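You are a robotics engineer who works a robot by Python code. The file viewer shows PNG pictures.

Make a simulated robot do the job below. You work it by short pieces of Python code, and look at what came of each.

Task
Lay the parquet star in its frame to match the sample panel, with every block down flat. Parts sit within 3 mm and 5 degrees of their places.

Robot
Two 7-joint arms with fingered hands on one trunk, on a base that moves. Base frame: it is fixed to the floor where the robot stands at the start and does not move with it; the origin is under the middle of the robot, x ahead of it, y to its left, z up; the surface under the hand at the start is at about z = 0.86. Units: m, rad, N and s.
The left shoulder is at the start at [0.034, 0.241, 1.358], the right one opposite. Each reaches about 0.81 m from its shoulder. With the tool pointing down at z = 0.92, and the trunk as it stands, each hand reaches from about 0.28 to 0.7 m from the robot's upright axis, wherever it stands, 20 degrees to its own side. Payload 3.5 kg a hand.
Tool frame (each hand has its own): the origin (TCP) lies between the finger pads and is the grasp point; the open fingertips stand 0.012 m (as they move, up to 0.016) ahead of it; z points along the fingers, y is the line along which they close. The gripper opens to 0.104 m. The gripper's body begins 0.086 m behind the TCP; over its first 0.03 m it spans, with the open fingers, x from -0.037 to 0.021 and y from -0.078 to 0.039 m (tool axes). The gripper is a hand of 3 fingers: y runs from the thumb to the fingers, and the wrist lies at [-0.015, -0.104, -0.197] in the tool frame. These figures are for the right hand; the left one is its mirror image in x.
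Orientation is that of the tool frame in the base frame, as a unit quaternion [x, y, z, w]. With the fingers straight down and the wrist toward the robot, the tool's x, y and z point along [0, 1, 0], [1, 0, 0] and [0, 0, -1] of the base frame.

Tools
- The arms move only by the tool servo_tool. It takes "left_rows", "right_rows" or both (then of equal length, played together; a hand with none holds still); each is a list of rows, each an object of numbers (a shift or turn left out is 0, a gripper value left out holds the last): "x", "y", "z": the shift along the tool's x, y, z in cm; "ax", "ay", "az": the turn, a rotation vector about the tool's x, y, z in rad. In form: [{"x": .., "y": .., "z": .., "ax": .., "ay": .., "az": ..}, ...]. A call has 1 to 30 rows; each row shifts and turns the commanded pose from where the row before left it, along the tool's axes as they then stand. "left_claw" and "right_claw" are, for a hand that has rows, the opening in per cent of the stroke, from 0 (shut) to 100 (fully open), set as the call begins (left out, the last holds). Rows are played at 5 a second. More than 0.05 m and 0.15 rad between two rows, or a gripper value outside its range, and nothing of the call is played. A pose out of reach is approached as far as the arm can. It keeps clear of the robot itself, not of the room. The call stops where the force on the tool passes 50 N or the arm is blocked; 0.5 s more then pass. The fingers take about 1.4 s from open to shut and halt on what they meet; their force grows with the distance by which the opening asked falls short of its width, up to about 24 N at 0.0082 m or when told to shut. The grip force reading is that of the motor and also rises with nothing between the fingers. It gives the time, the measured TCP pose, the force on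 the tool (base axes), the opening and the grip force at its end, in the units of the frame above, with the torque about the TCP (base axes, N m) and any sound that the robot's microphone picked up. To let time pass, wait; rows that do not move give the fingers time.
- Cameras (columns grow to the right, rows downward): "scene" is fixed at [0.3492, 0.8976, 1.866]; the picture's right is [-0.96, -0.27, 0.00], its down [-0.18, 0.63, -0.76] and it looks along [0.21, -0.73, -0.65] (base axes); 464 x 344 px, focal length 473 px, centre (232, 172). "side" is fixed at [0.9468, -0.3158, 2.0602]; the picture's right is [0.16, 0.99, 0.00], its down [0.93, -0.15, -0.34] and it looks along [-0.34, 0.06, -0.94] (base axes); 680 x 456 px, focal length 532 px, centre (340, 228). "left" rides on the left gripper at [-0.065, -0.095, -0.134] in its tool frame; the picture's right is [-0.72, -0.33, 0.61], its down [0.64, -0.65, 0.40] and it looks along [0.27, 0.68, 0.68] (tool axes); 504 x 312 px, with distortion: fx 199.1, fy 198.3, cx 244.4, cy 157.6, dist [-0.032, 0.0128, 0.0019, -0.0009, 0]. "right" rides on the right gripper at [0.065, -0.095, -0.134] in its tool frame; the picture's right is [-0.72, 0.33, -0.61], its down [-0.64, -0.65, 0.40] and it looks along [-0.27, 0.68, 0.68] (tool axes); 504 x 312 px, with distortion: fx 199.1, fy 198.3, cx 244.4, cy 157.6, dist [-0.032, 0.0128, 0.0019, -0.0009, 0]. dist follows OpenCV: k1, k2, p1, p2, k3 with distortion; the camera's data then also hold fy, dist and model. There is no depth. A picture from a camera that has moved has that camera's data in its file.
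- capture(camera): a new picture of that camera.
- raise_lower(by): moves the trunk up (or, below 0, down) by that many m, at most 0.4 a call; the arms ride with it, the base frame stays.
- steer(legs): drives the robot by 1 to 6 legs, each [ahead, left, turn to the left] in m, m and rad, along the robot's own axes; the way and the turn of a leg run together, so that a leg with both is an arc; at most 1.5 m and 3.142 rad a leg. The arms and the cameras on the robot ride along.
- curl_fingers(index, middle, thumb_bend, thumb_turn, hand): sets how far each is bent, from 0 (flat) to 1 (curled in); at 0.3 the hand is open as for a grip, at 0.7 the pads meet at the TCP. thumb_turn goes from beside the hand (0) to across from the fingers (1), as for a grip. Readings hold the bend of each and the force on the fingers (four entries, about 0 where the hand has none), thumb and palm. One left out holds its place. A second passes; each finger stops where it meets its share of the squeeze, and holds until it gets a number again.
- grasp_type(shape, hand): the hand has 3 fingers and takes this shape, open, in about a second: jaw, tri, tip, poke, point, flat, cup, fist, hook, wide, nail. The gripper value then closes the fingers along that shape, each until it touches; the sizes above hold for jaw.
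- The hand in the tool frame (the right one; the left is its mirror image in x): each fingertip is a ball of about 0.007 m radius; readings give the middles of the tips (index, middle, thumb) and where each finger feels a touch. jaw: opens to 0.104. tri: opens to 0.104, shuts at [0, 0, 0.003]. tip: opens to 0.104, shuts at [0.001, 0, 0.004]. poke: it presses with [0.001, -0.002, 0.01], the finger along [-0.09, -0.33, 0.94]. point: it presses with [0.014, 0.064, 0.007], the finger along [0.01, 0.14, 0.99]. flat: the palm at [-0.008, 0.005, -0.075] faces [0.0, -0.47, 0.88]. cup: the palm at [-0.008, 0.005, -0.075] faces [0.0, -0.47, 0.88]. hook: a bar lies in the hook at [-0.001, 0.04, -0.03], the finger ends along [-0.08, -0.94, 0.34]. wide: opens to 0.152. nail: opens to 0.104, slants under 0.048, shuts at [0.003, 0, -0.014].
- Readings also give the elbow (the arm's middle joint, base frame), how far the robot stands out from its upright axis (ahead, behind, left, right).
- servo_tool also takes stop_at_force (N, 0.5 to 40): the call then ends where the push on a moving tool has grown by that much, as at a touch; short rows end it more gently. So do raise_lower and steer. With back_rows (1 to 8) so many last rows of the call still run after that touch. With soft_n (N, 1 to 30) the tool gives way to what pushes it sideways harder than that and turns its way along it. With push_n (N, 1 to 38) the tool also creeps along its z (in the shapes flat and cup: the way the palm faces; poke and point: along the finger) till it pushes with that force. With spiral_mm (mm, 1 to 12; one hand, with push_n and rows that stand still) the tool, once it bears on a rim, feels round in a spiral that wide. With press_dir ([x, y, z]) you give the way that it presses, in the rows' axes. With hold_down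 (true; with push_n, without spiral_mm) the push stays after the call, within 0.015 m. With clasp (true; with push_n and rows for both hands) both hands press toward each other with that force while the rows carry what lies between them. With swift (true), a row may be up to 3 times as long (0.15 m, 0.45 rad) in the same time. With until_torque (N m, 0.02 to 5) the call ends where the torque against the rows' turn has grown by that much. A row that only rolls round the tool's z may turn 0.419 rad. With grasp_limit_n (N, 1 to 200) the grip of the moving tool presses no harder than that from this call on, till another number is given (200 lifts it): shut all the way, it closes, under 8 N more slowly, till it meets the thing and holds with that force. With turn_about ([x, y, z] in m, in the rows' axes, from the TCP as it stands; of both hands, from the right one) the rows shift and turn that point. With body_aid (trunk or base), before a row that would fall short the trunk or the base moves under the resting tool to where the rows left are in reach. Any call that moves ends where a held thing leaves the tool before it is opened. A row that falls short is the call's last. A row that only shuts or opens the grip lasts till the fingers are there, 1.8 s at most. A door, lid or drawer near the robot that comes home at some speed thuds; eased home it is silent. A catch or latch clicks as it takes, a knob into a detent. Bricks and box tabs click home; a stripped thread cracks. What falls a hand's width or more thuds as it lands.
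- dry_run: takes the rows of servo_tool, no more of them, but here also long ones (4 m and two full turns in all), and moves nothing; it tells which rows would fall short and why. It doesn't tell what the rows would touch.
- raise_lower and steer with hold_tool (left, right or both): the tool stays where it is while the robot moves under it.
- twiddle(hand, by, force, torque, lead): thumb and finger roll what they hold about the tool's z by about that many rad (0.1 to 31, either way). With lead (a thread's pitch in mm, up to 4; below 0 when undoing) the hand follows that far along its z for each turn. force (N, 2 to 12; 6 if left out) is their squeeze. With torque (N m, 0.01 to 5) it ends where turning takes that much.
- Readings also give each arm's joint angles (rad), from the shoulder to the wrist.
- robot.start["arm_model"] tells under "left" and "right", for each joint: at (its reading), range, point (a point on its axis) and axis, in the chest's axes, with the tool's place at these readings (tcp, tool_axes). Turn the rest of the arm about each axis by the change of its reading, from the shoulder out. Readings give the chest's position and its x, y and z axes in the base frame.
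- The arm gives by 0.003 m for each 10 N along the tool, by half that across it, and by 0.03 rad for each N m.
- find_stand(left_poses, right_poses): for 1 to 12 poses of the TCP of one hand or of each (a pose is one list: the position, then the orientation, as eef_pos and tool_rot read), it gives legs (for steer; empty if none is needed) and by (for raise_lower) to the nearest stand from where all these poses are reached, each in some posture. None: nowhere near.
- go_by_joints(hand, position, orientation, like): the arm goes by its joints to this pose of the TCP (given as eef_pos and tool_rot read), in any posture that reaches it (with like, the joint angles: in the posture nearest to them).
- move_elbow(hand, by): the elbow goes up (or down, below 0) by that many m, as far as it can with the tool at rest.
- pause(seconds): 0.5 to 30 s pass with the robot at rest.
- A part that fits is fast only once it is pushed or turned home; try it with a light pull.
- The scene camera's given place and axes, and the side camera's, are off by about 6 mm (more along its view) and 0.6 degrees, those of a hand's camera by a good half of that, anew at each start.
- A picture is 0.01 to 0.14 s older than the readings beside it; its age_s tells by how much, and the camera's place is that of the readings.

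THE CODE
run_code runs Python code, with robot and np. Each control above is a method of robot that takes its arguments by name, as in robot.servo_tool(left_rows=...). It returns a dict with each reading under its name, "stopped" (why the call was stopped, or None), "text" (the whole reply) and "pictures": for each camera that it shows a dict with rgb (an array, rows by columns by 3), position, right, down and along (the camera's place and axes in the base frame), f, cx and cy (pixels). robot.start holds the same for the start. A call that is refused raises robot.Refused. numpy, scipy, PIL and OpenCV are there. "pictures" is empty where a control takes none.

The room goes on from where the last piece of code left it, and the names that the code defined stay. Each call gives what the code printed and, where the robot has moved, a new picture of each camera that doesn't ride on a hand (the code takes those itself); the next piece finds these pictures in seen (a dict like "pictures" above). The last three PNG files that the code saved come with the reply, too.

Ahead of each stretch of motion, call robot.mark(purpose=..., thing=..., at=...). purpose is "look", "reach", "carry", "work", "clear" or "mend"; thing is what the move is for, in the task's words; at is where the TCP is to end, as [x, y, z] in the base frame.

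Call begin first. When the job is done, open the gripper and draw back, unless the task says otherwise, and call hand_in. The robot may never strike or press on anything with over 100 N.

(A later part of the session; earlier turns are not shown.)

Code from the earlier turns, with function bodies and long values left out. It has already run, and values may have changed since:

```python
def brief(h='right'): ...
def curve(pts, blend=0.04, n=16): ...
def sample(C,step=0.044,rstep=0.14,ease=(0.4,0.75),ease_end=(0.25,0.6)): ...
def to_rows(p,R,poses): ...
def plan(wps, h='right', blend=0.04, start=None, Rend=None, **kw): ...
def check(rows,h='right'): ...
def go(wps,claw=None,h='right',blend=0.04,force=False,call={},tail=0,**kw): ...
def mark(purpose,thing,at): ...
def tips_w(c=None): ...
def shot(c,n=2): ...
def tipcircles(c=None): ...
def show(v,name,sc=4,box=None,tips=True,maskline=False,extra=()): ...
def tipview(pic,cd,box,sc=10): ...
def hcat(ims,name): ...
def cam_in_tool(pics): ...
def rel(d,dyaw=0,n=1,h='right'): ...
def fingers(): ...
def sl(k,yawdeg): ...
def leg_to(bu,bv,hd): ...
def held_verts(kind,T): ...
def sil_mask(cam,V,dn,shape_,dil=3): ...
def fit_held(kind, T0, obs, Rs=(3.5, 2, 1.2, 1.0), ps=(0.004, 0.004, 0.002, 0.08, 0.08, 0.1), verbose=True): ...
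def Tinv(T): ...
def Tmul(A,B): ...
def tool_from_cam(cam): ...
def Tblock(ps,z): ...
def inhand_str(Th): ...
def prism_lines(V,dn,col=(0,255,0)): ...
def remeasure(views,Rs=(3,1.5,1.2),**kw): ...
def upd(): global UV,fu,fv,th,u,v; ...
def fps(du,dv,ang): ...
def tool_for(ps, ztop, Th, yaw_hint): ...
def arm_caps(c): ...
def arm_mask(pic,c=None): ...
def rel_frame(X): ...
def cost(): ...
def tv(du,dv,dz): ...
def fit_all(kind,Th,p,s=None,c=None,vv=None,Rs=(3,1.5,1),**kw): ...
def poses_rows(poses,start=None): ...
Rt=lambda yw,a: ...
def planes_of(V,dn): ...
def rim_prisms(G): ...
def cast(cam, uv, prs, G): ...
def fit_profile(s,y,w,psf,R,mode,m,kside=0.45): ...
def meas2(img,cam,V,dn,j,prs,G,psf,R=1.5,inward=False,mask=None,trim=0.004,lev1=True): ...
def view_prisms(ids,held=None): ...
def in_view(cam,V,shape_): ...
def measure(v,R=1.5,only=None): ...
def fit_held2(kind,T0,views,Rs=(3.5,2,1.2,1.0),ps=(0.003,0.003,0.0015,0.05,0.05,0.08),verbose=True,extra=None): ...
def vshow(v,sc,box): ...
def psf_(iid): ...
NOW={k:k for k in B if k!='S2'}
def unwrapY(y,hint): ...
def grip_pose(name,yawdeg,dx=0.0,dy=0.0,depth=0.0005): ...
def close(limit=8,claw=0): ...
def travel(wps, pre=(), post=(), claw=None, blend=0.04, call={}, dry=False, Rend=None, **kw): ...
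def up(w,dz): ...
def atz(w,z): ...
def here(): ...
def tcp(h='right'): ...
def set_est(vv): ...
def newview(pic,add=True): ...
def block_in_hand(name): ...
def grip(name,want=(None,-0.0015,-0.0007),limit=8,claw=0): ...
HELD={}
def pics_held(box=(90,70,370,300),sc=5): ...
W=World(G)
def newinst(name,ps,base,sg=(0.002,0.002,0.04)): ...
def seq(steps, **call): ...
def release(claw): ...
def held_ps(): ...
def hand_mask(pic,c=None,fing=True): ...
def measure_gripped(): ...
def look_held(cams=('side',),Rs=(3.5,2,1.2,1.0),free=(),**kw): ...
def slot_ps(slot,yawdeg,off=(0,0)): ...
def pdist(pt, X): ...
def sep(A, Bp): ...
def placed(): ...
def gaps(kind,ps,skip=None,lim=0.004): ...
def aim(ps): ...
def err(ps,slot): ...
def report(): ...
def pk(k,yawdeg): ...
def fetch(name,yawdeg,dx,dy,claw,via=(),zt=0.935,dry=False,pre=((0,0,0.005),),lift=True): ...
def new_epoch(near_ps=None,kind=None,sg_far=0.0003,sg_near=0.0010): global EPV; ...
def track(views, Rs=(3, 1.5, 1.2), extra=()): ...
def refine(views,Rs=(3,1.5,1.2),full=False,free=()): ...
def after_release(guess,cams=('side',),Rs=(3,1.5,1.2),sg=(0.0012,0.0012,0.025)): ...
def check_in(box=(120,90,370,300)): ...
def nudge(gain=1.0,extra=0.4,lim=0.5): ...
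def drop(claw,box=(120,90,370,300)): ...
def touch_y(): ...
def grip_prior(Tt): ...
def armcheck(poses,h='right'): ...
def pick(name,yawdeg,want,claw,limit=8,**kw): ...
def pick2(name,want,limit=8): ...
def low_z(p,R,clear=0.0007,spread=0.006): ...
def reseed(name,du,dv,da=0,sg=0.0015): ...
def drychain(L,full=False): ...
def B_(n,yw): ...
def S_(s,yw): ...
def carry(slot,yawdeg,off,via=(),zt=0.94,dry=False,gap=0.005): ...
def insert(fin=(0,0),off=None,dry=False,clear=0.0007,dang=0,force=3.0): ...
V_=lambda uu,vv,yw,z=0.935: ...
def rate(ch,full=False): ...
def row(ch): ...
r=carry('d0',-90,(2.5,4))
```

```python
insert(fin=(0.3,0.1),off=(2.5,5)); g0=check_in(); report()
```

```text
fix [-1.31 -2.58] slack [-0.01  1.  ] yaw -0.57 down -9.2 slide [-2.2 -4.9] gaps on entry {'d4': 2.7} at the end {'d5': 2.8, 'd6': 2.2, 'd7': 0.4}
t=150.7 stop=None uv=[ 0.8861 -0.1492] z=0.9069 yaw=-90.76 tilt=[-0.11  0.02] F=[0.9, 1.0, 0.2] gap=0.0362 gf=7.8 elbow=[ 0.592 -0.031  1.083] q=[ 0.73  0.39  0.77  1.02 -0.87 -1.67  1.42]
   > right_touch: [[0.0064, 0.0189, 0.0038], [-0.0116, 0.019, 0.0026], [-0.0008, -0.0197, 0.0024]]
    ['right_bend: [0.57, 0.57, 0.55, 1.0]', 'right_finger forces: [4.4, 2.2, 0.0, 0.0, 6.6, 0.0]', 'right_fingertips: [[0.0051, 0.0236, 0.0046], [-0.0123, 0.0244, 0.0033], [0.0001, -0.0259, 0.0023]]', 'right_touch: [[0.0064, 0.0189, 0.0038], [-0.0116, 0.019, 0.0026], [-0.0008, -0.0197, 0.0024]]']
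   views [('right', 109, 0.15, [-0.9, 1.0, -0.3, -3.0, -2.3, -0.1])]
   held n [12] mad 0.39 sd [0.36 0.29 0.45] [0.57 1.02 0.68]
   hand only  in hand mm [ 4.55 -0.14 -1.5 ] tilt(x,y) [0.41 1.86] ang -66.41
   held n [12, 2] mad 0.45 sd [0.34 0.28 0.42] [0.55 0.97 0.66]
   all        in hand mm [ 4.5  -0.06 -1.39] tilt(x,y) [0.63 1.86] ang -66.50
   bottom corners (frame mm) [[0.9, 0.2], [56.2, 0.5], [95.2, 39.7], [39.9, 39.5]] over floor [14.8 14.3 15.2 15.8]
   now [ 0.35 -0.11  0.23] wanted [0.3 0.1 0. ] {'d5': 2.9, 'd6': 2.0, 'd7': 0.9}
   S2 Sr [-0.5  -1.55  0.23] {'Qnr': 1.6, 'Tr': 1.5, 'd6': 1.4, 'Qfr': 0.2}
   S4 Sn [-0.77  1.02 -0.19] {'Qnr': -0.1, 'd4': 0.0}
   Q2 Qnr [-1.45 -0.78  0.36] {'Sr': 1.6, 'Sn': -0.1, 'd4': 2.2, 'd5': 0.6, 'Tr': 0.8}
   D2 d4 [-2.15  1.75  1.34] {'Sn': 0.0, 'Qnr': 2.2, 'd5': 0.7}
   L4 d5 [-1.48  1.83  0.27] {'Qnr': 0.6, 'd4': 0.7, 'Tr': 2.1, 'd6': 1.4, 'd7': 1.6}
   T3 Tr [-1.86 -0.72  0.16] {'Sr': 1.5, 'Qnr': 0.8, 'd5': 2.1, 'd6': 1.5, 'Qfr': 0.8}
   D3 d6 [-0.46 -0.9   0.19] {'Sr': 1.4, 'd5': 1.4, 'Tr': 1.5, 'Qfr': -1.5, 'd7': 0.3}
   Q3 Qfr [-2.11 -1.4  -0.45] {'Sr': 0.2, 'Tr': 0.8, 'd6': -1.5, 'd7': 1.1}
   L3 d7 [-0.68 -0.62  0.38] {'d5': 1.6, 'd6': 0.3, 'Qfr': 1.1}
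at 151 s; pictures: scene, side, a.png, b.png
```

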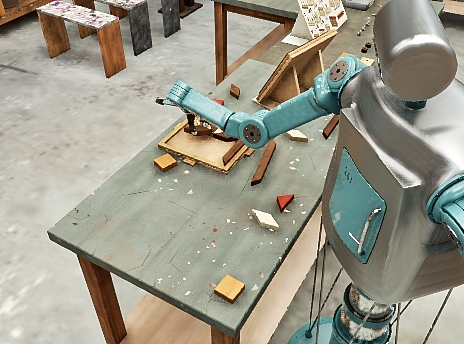

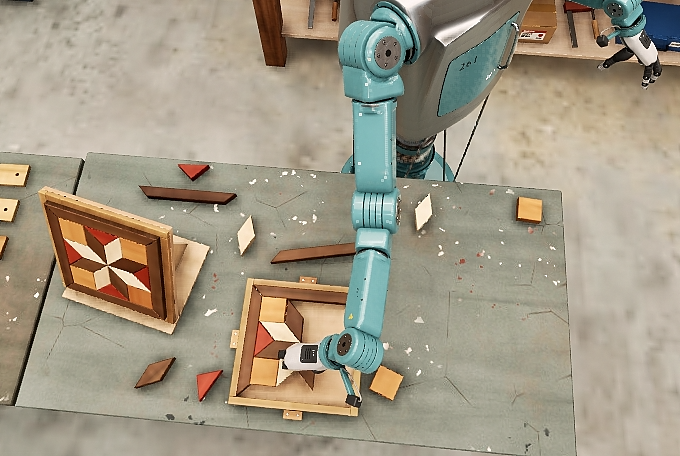

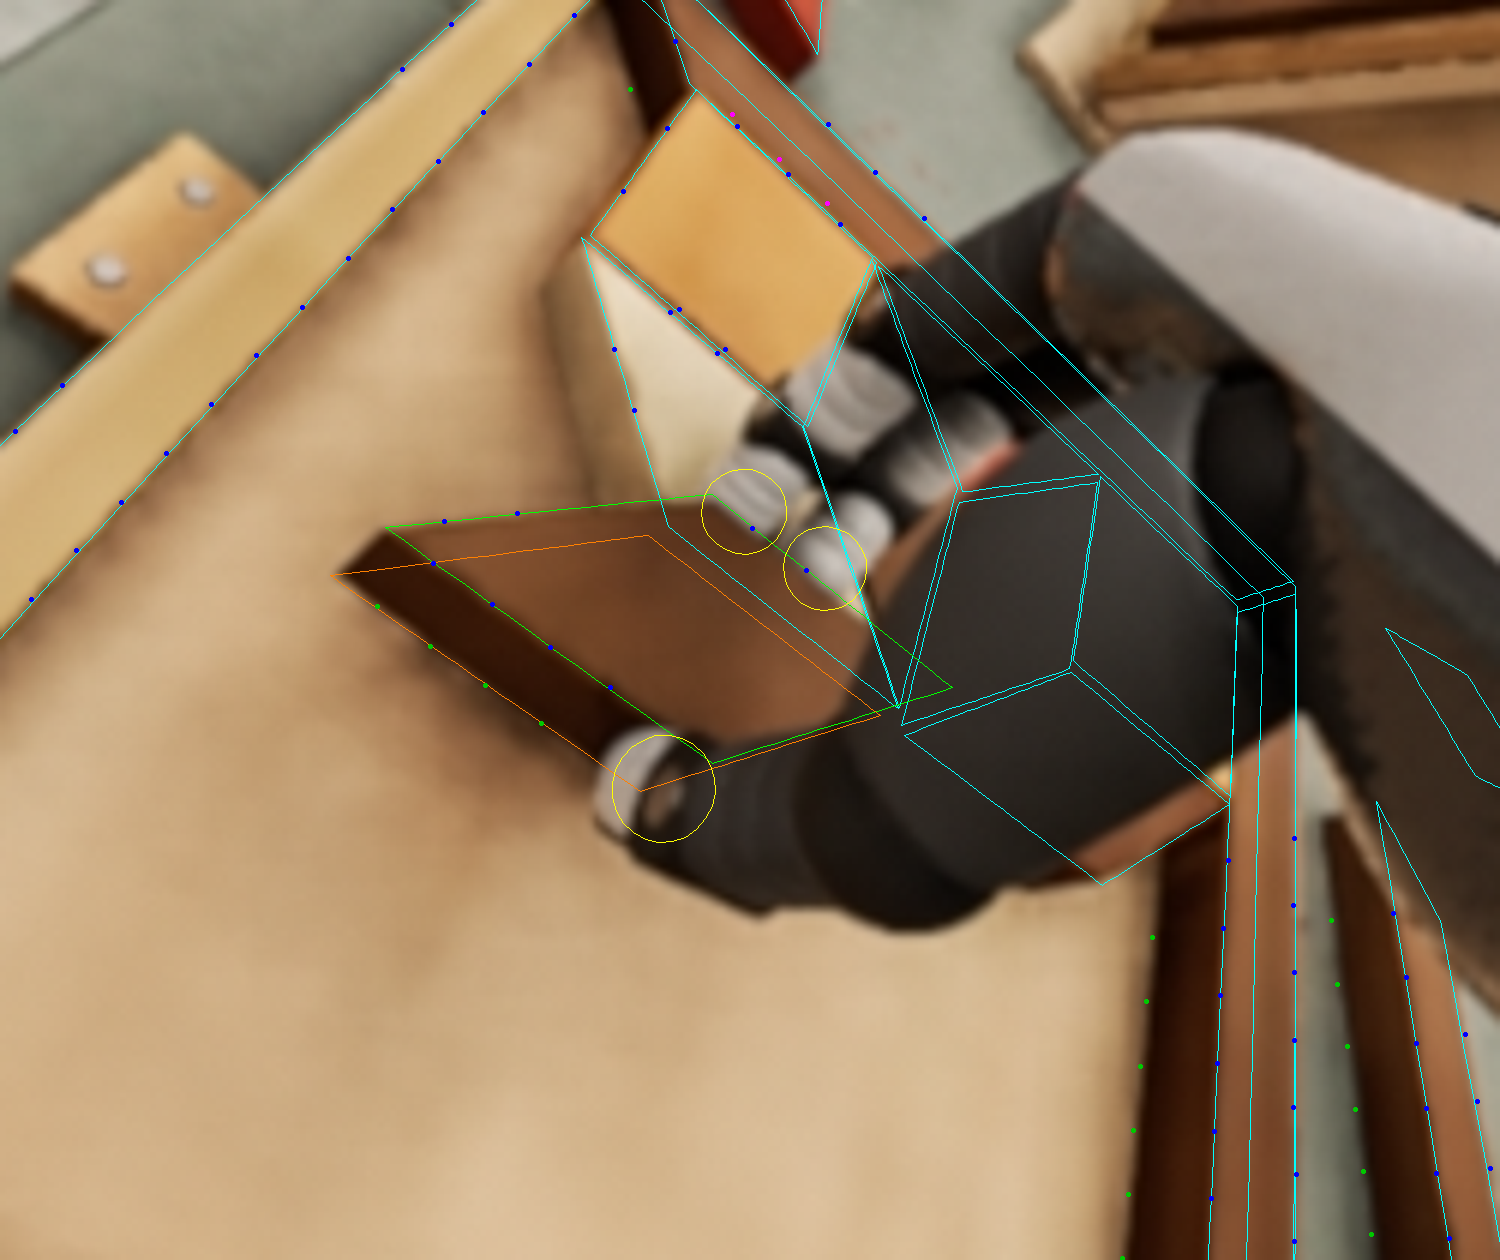

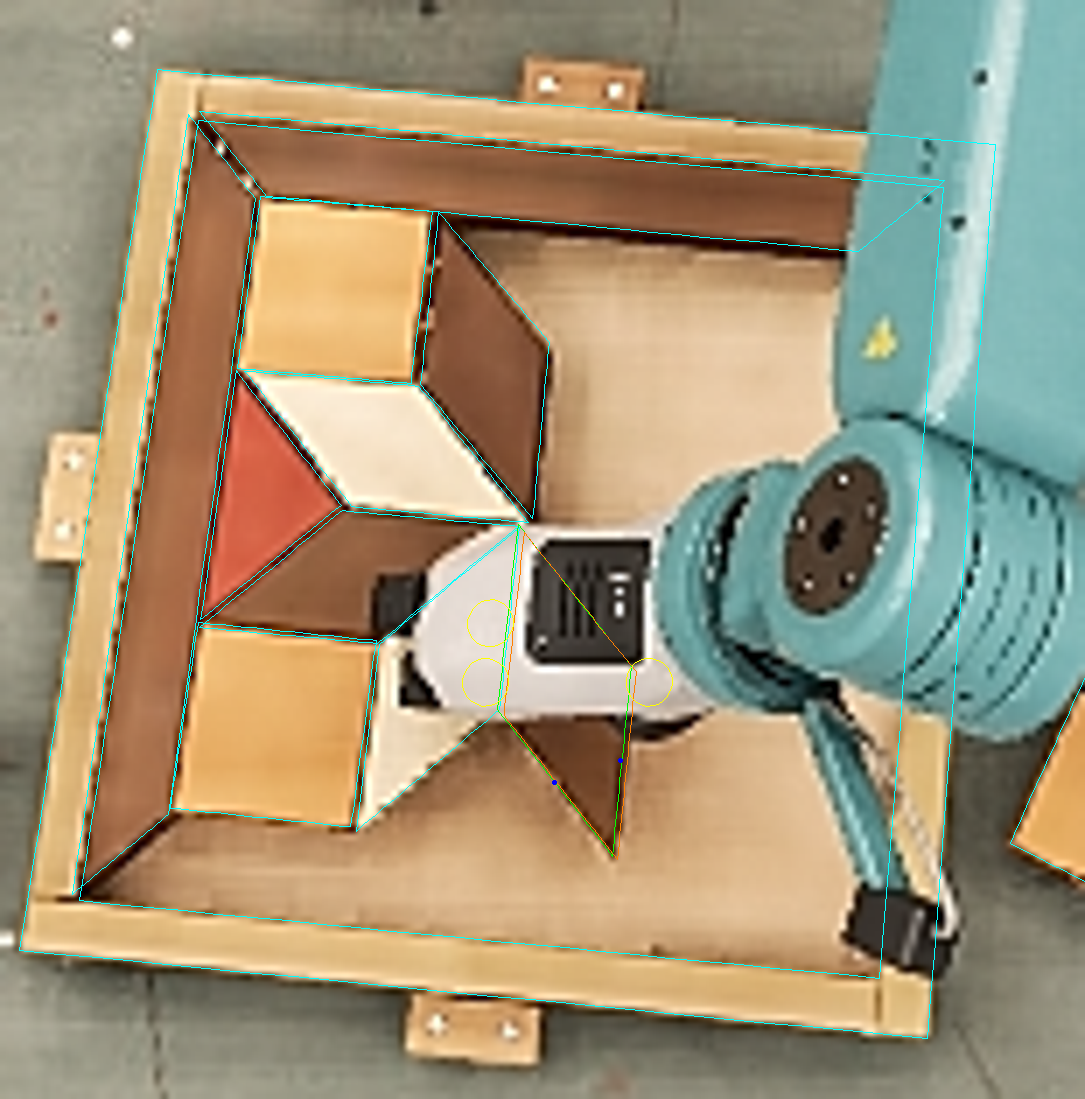

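```python
k=drop(45)
fetch('Q1',-4,-0.003,0.001,68,dry=True); fetch('Q1',86,-0.003,0.001,68,dry=True)
```

```text
t=152.2 stop=None uv=[ 0.8862 -0.1492] z=0.9071 yaw=-90.76 tilt=[-0.23  0.03] F=[0.3, -0.3, 0.0] gap=0.0462 gf=0.1 elbow=[ 0.592 -0.031  1.083] q=[ 0.73  0.39  0.77  1.02 -0.87 -1.67  1.42]
    ['right_bend: [0.52, 0.52, 0.52, 1.0]', 'right_finger forces: [0.0, 0.0, 0.0, 0.1, 0.0, 0.0]', 'right_fingertips: [[0.0062, 0.0306, 0.0033], [-0.0109, 0.03, 0.0041], [0.0002, -0.0311, 0.0028]]']
   views [('right', 123, 0.15, [-0.5, 0.8, 0.1, -3.3, -2.8, -0.5]), ('side', 170, 0.11, '')]
   laid D1 [0.47 3.   2.53] drop shift [0.12 3.11 2.3 ] sd [1.17 0.29 0.3 ]
   S2 Sr [-0.46 -1.54  0.21] {'Qnr': 1.5, 'Tr': 1.6, 'd6': 1.3, 'Qfr': 0.1}
   S4 Sn [-0.76  1.03 -0.19] {'Qnr': 0.1, 'd4': -0.1}
   Q2 Qnr [-1.22 -0.75  0.39] {'Sr': 1.5, 'Sn': 0.1, 'd4': 2.1, 'd5': 0.6, 'Tr': 0.6}
   D2 d4 [-2.23  1.67  1.34] {'Sn': -0.1, 'Qnr': 2.1, 'd5': 1.0}
   L4 d5 [-1.31  1.68  0.35] {'Qnr': 0.6, 'd4': 1.0, 'Tr': 1.7, 'd6': 1.5, 'd7': 2.3}
   T3 Tr [-1.84 -0.62  0.17] {'Sr': 1.6, 'Qnr': 0.6, 'd5': 1.7, 'd6': 1.5, 'Qfr': 0.8}
   D3 d6 [-0.23 -0.93  0.07] {'Sr': 1.3, 'd5': 1.5, 'Tr': 1.5, 'Qfr': -1.6, 'd7': 0.8}
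   Q3 Qfr [-2.08 -1.51 -0.45] {'Sr': 0.1, 'Tr': 0.8, 'd6': -1.6, 'd7': 1.5}
   L3 d7 [-0.31 -0.13 -0.79] {'d5': 2.3, 'd6': 0.8, 'Qfr': 1.5, 'd0': 0.9}
   D1 d0 [0.47 3.   2.53] {'d7': 0.9}
NOT MOVED: 20 every row is in reach elbow min z 1.004 panel 0.238 ik err 0.0001 elbow end [0.34 0.06 1.01]
NOT MOVED: 28 every row is in reach elbow min z 0.984 panel 0.238 ik err 0.0001 elbow end [ 0.38 -0.01  0.99]
at 152 s; pictures: scene, side, a.png, b.png
```

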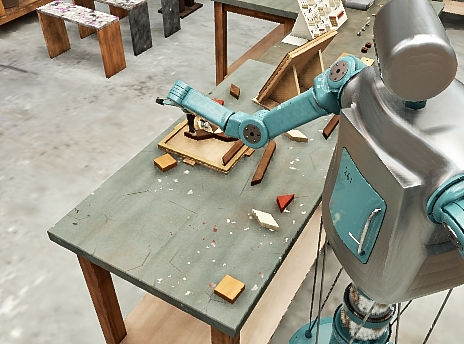

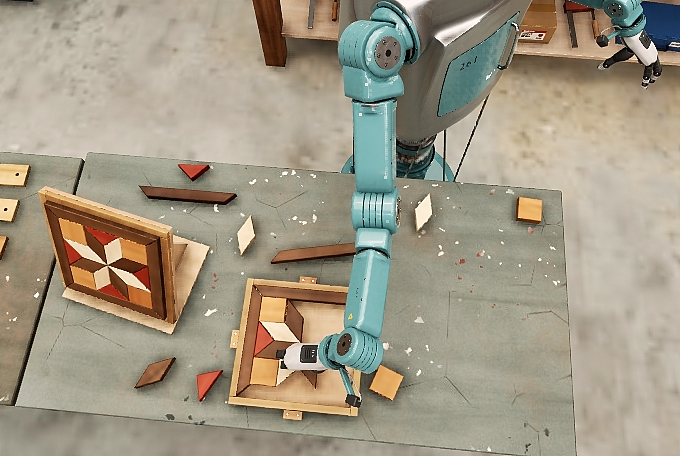

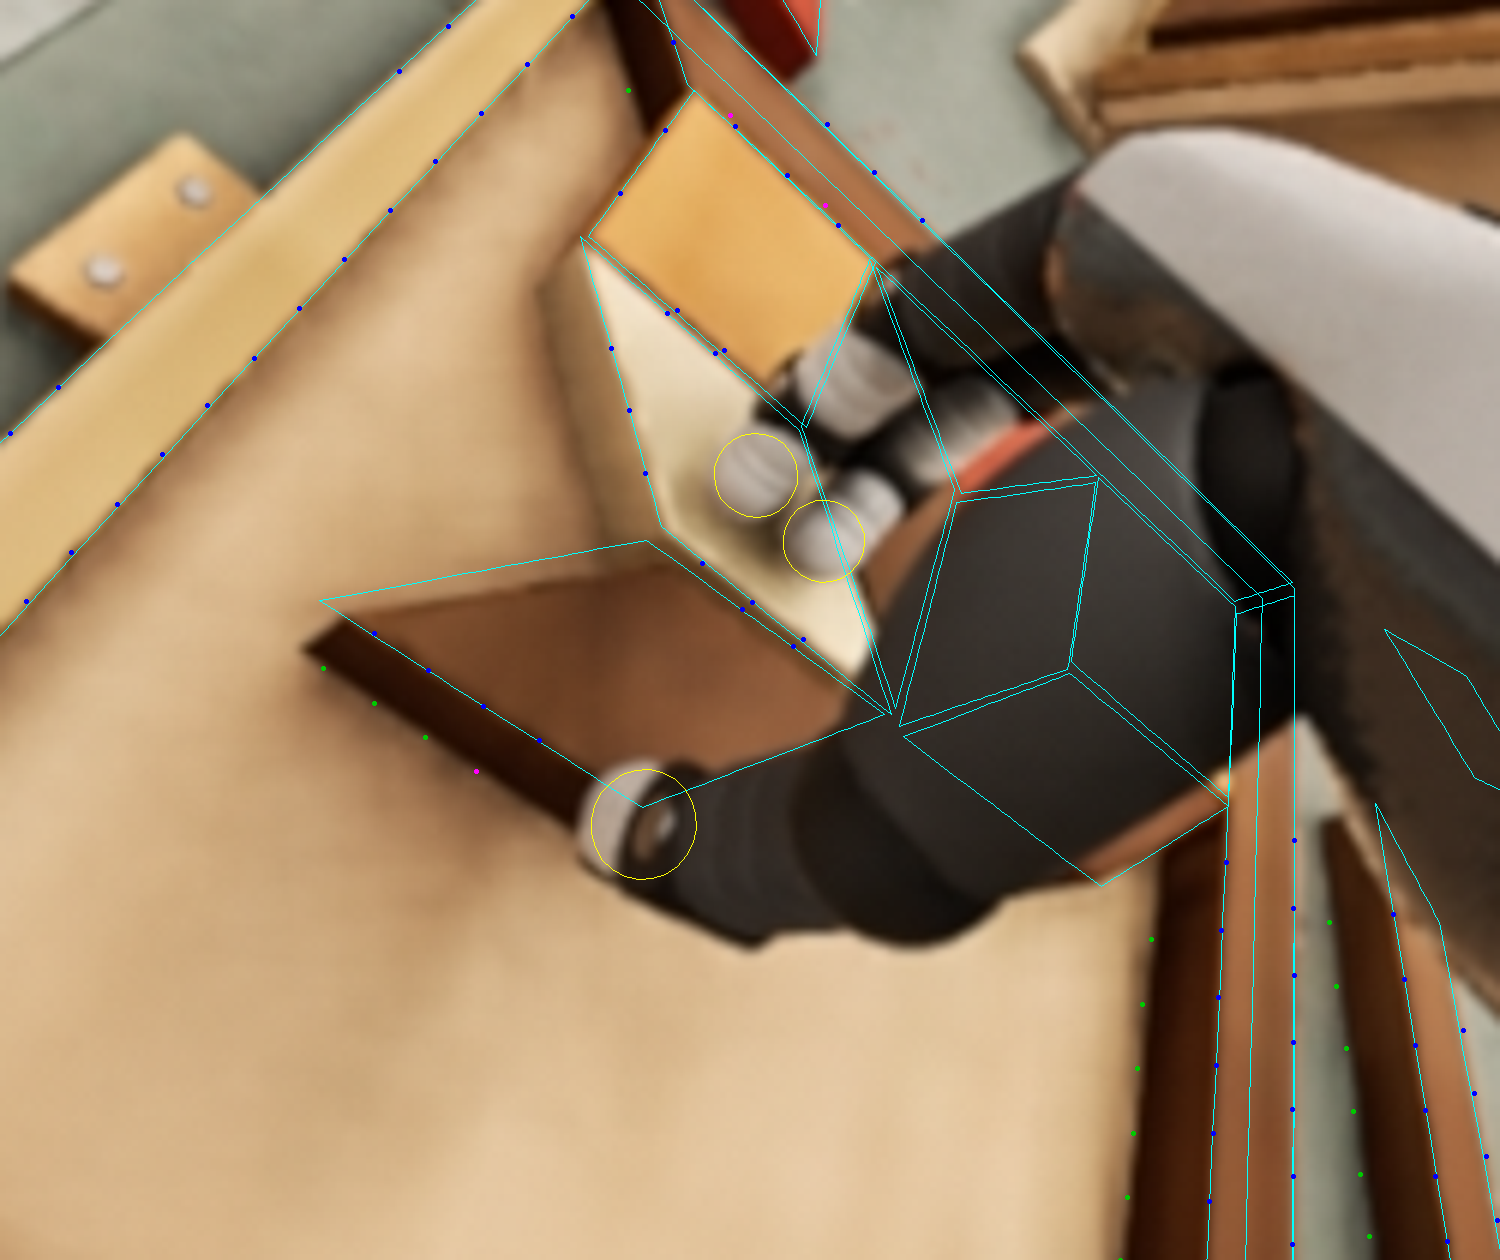

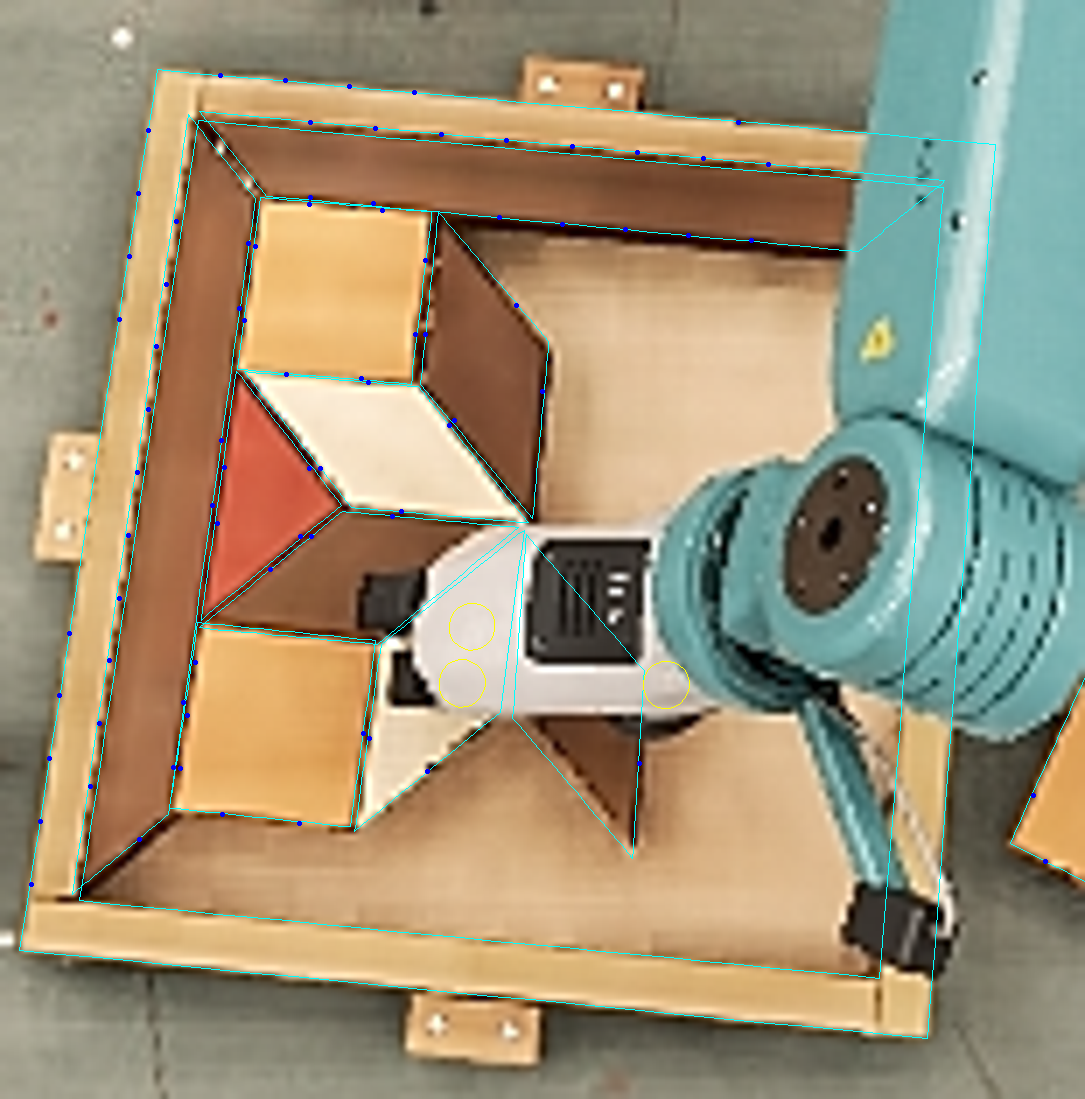

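```python
reseed('D1',-5,3,2.5,0.003); track(HELD['views'],Rs=(2,1.5,1.2)); report(); pics_held((120,130,320,280),7)
V=W.verts(NOW['D1'])[0]; print(rel_frame(V).round(1), rel_frame(W.verts(NOW['D2'])[0]).round(1), rel_frame(W.verts(NOW['L4'])[0]).round(1))
```

```text
views [('right', 125, 0.16, [-0.5, 0.8, 0.1, -3.3, -2.7, -0.5]), ('side', 169, 0.11, '')]
   S2 Sr [-0.46 -1.55  0.21] {'Qnr': 1.6, 'Tr': 1.6, 'd6': 1.1, 'Qfr': 0.1}
   S4 Sn [-0.76  1.03 -0.19] {'Qnr': 0.1, 'd4': -0.1}
   Q2 Qnr [-1.22 -0.75  0.39] {'Sr': 1.6, 'Sn': 0.1, 'd4': 2.1, 'd5': 0.6, 'Tr': 0.6}
   D2 d4 [-2.22  1.66  1.34] {'Sn': -0.1, 'Qnr': 2.1, 'd5': 0.9, 'd0': 1.5}
   L4 d5 [-1.31  1.68  0.35] {'Qnr': 0.6, 'd4': 0.9, 'Tr': 1.7, 'd6': 1.7, 'd7': 2.3, 'd0': 0.2}
   T3 Tr [-1.84 -0.62  0.17] {'Sr': 1.6, 'Qnr': 0.6, 'd5': 1.7, 'd6': 1.5, 'Qfr': 0.8}
   D3 d6 [ 0.04 -1.1  -0.06] {'Sr': 1.1, 'd5': 1.7, 'Tr': 1.5, 'Qfr': -1.7, 'd7': 0.8}
   Q3 Qfr [-2.09 -1.53 -0.45] {'Sr': 0.1, 'Tr': 0.8, 'd6': -1.7, 'd7': 1.5}
   L3 d7 [-0.24 -0.26 -0.65] {'d5': 2.3, 'd6': 0.8, 'Qfr': 1.5, 'd0': 1.5}
   D1 d0 [-3.5   3.03  2.22] {'d4': 1.5, 'd5': 0.2, 'd7': 1.5}
[[-2.2  1.4]
 [53.2  3.6]
 [90.8 44.2]
 [35.4 42.1]] [[-96.8 -38.8]
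 [-41.5 -37.5]
 [ -3.2   2.5]
 [-58.6   1.2]] [[-40.4 -93.5]
 [ -1.5 -54.1]
 [ -1.8   1.3]
 [-40.7 -38.1]]
at 152 s; pictures: a.png, b.png
```

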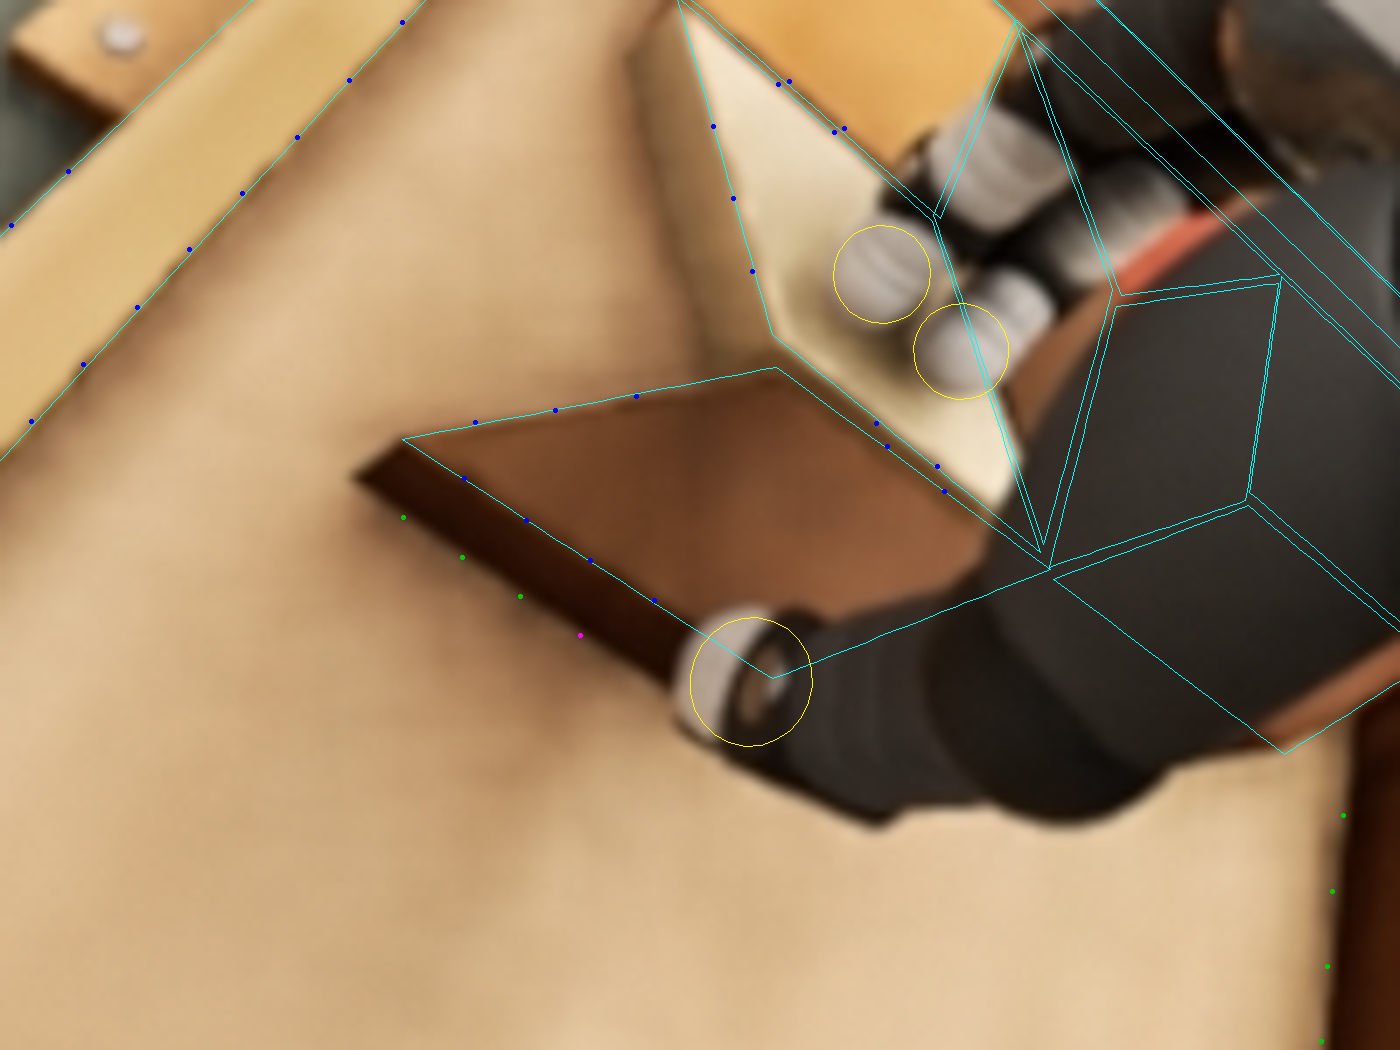

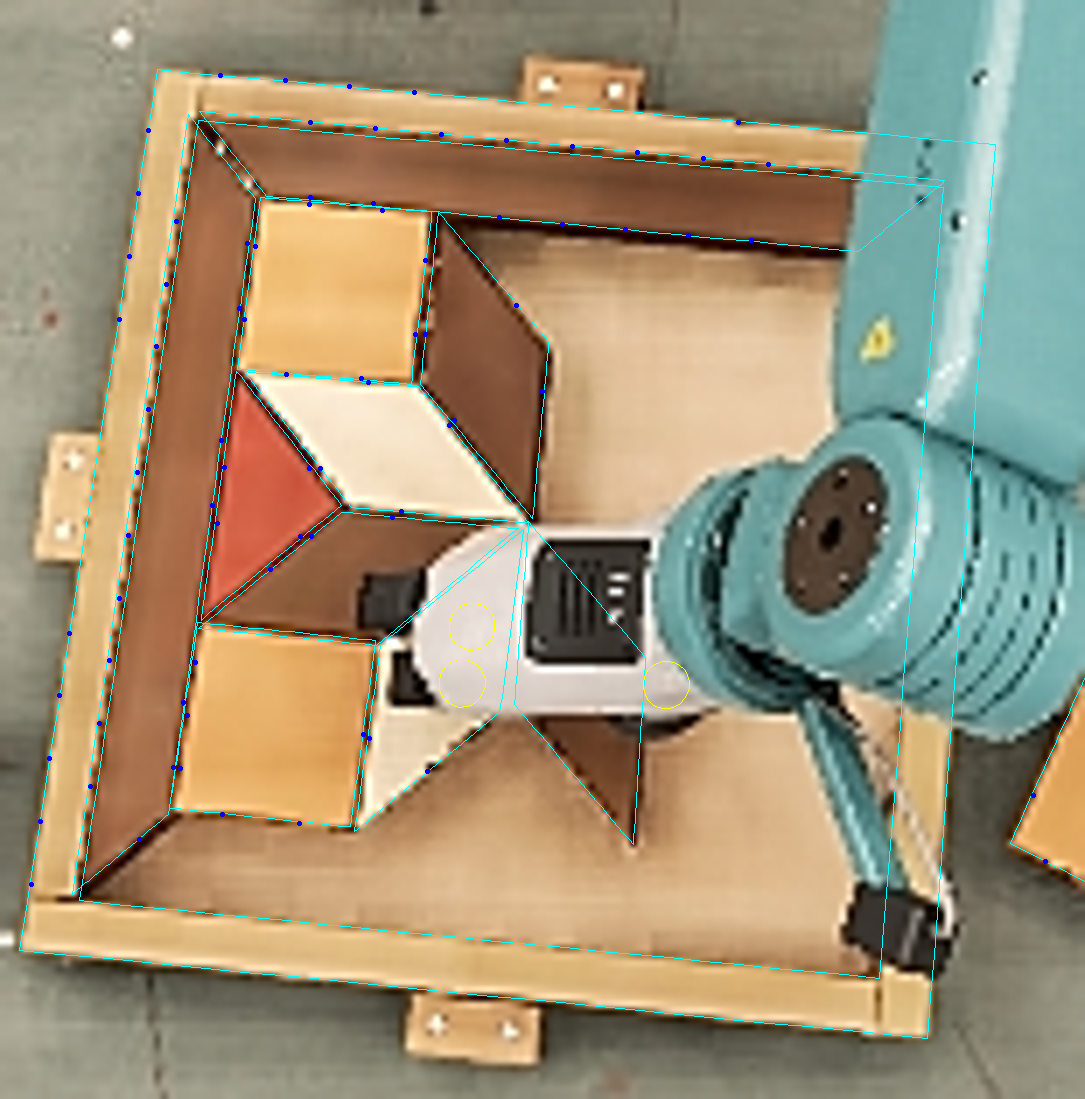

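```python
r=fetch('Q1',-4,-0.001,0.001,68)
vshow(HELD['views'][0],5,(130,90,350,300)).save('a.png'); vshow(HELD['views'][1],7,(225,268,380,425)).save('b.png'); report()
```

```text
t=159.1 stop=None uv=[0.4735 0.3438] z=0.8806 yaw=-4.48 tilt=[0. 0.] F=[0.0, 0.4, -0.8] gap=0.0695 gf=0.1 elbow=[0.553 0.153 1.183] q=[ 1.34  0.   -1.94  1.56  0.89 -1.76  2.57]
   rows 20 miss mm [-0.72 -0.39  0.33] yaw deg -0.14
   views [('right', 14, 0.21, [0.6, 0.3, -0.3, -1.0, 2.0, -1.0]), ('side', 199, 0.12, '')]
    in hand mm [ 1.8  -0.48  0.98] tilt(x,y) [-0.15 -0.01] ang -89.57 z by readings 0.31
   S2 Sr [-0.45 -1.5   0.21] {'Qnr': 1.5, 'Tr': 1.6, 'd6': 1.0, 'Qfr': 0.4}
   S4 Sn [-0.78  1.03 -0.2 ] {'Qnr': 0.2, 'd4': -0.1}
   Q2 Qnr [-1.18 -0.73  0.39] {'Sr': 1.5, 'Sn': 0.2, 'd4': 1.9, 'd5': 0.6, 'Tr': 0.6}
   D2 d4 [-2.31  1.53  1.38] {'Sn': -0.1, 'Qnr': 1.9, 'd5': 0.9, 'd0': 0.5}
   L4 d5 [-1.32  1.77  0.46] {'Qnr': 0.6, 'd4': 0.9, 'Tr': 1.7, 'd6': 1.5, 'd7': 2.1, 'd0': 1.6}
   T3 Tr [-1.8  -0.55  0.17] {'Sr': 1.6, 'Qnr': 0.6, 'd5': 1.7, 'd6': 1.3, 'Qfr': 0.8}
   D3 d6 [-0.18 -1.18  0.06] {'Sr': 1.0, 'd5': 1.5, 'Tr': 1.3, 'Qfr': -1.6, 'd7': 0.8}
   Q3 Qfr [-2.02 -1.1  -0.5 ] {'Sr': 0.4, 'Tr': 0.8, 'd6': -1.6, 'd7': 1.2}
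   L3 d7 [-0.48 -0.24 -0.34] {'d5': 2.1, 'd6': 0.8, 'Qfr': 1.2}
   D1 d0 [-3.64  3.71  1.15] {'d4': 0.5, 'd5': 1.6}
at 159 s; pictures: scene, side, a.png, b.png
```

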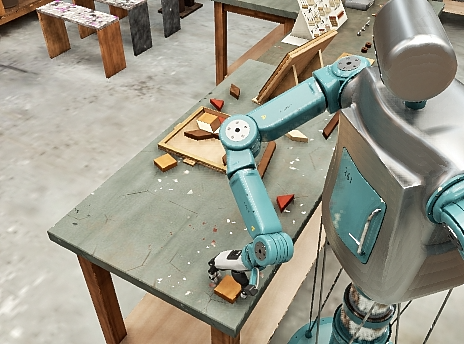

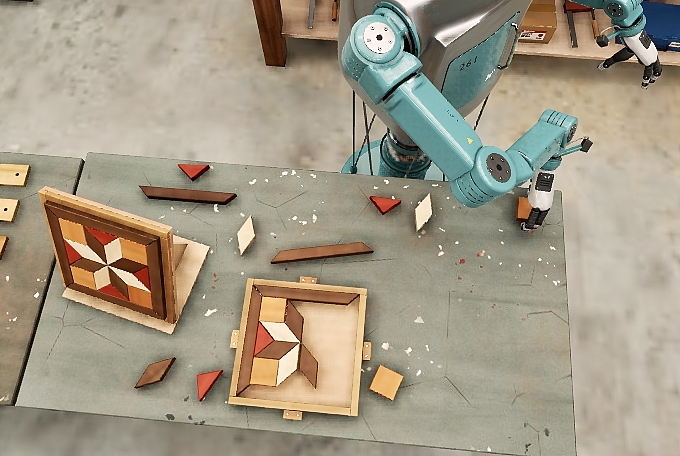

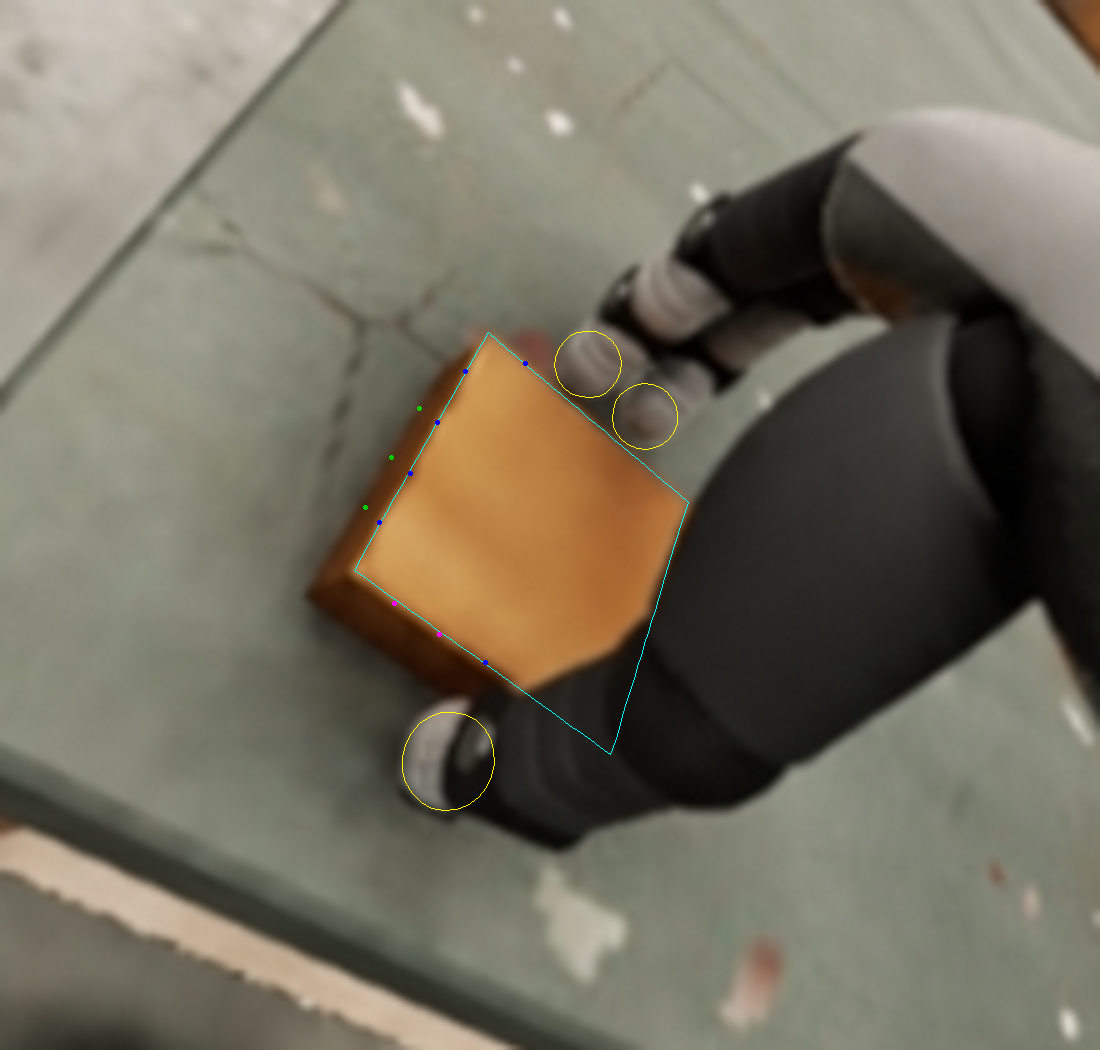

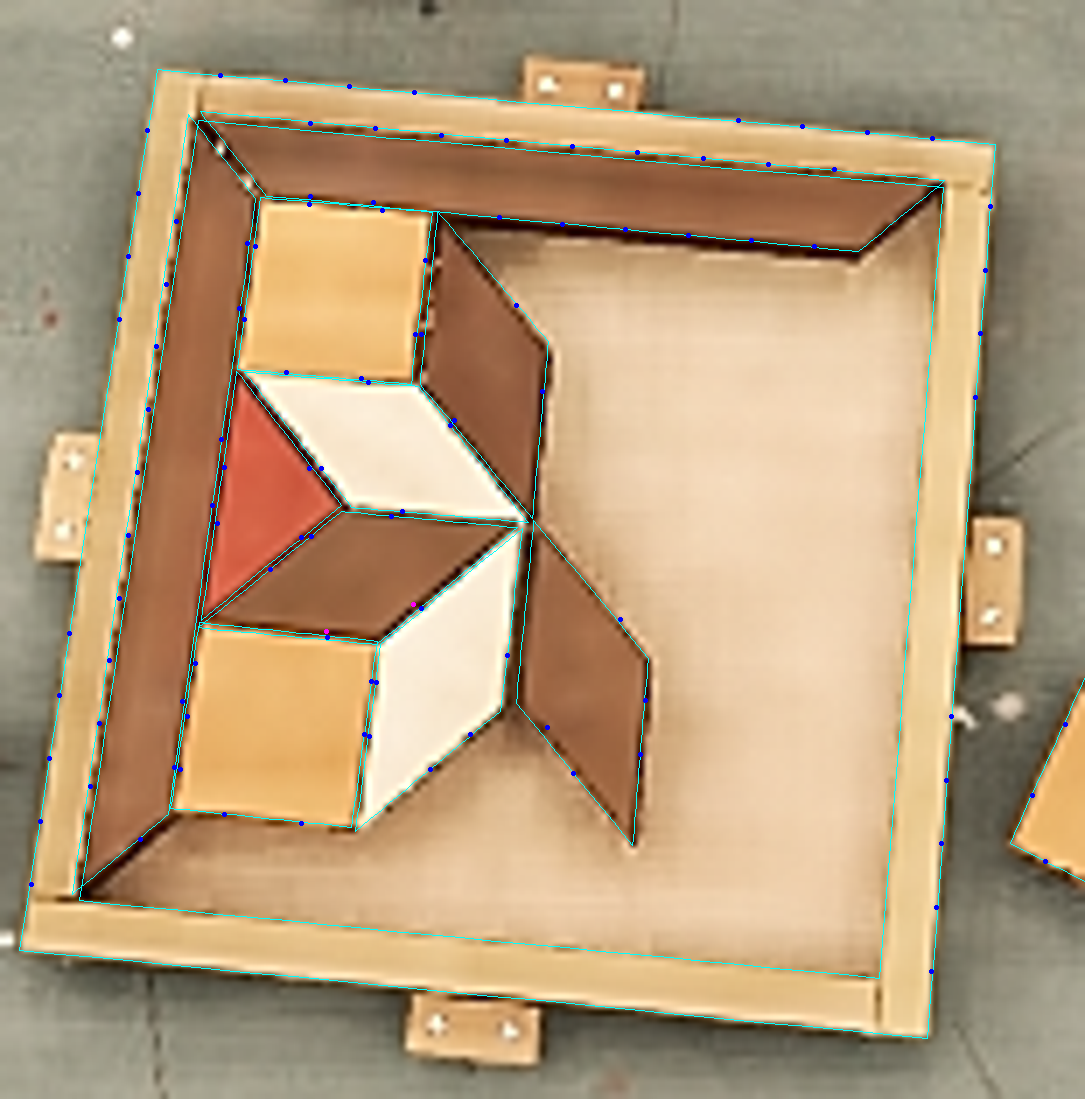

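```python
grip('Q1',want=(None,None,-0.0002),limit=8); measure_gripped()
print(gaps('Q',slot_ps('Qfl',0,(-7,8)),lim=0.01))
r=carry('Qfl',0,(-7,8),gap=0.004)
if r is not None:
    T=look_held(); pics_held((120,90,370,300),5); insert(fin=(0,0),dry=True); report()
```

```text
before in hand mm [ 1.8  -0.48  0.98] tilt(x,y) [-0.15 -0.01] ang -89.57 fix [0.  0.  1.2]
t=160.9 stop=None uv=[0.4748 0.3428] z=0.8798 yaw=-4.48 tilt=[0. 0.] F=[0.1, -0.4, 0.6] gap=0.0517 gf=7.7 elbow=[0.553 0.153 1.183] q=[ 1.33  0.   -1.94  1.56  0.89 -1.76  2.57]
   > right_touch: [[0.0054, 0.0269, 0.0044], [-0.0106, 0.0267, 0.0035], [0.0, -0.0282, 0.0027]]
    ['right_bend: [0.5, 0.5, 0.5, 1.0]', 'right_finger forces: [1.9, 1.5, 0.0, 0.0, 3.4, 0.1]', 'right_fingertips: [[0.0065, 0.0339, 0.0038], [-0.0115, 0.0327, 0.0041], [0.0005, -0.0337, 0.0031]]', 'right_touch: [[0.0054, 0.0269, 0.0044], [-0.0106, 0.0267, 0.0035], [0.0, -0.0282, 0.0027]]']
   views [('right', 11, 0.12, [0.1, 0.1, -0.0, -0.1, 0.2, 0.2]), ('side', 199, 0.11, '')]
   gripped in hand mm [ 2.06 -1.57 -0.07] tilt(x,y) [-0.06 -0.06] ang -89.52
{'d0': 4.0}
t=165.1 stop=None uv=[ 0.9041 -0.0922] z=0.9134 yaw=-0.31 tilt=[-0.05  0.25] F=[0.1, -0.5, 0.1] gap=0.0506 gf=7.9 elbow=[ 0.615 -0.245  1.27 ] q=[ 1.51  1.49 -2.05  1.48  0.83 -0.63  1.34]
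   > right_touch: [[0.0051, 0.0275, 0.004], [-0.011, 0.0273, 0.0048], [0.0011, -0.0285, 0.0034]]
   rows 19 miss mm [-0.06  2.36 -0.37] yaw deg 0.17
    ['right_bend: [0.51, 0.51, 0.5, 1.0]', 'right_finger forces: [4.6, 2.9, 0.0, 0.0, 7.3, 0.0]', 'right_fingertips: [[0.0057, 0.0317, 0.0036], [-0.0106, 0.0322, 0.0041], [0.0005, -0.0337, 0.0031]]', 'right_touch: [[0.0051, 0.0275, 0.004], [-0.011, 0.0273, 0.0048], [0.0011, -0.0285, 0.0034]]']
   views [('right', 84, 0.11, [-0.2, -1.2, 0.8, 2.3, -1.3, -0.2])]
   held n [10] mad 0.45 sd [0.28 0.22 0.53] [0.56 0.74 0.36]
   hand only  in hand mm [ 2.41  0.03 -0.43] tilt(x,y) [0.52 0.11] ang -89.84
   held n [10, 2] mad 0.44 sd [0.28 0.22 0.51] [0.56 0.74 0.36]
   all        in hand mm [ 2.35  0.12 -0.27] tilt(x,y) [0.54 0.09] ang -89.81
   bottom corners (frame mm) [[36.0, 51.5], [91.3, 51.5], [91.3, 106.9], [36.0, 106.9]] over floor [21.5 21.3 20.7 21. ]
   fix [-3.06 -3.66] slack [0.13 1.  ] yaw -0.00 down -20.6 slide [ 7. -8.] gaps on entry {} at the end {'d0': -3.8}
   S2 Sr [-0.42 -1.52  0.19] {'Qnr': 1.5, 'Tr': 1.7, 'd6': 1.9, 'Qfr': 0.5}
   S4 Sn [-0.81  1.03 -0.2 ] {'Qnr': 0.2, 'd4': -0.1}
   Q2 Qnr [-1.15 -0.72  0.38] {'Sr': 1.5, 'Sn': 0.2, 'd4': 1.7, 'd5': 0.5, 'Tr': 0.6}
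   D2 d4 [-2.4   1.45  1.42] {'Sn': -0.1, 'Qnr': 1.7, 'd5': 0.8, 'd0': 1.9}
   L4 d5 [-1.32  1.82  0.53] {'Qnr': 0.5, 'd4': 0.8, 'Tr': 1.6, 'd6': -0.6, 'd7': 1.8, 'd0': 2.9}
   T3 Tr [-1.76 -0.5   0.17] {'Sr': 1.7, 'Qnr': 0.6, 'd5': 1.6, 'd6': 0.3, 'Qfr': 0.9}
   D3 d6 [-2.06 -0.58  0.89] {'Sr': 1.9, 'd5': -0.6, 'Tr': 0.3, 'Qfr': -0.3, 'd7': 1.6}
   Q3 Qfr [-1.9  -1.03 -0.54] {'Sr': 0.5, 'Tr': 0.9, 'd6': -0.3, 'd7': 1.5}
   L3 d7 [-0.83  0.05 -0.46] {'d5': 1.8, 'd6': 1.6, 'Qfr': 1.5}
   D1 d0 [-3.85  4.24  0.2 ] {'d4': 1.9, 'd5': 2.9}
at 165 s; pictures: scene, side, a.png, b.png
```

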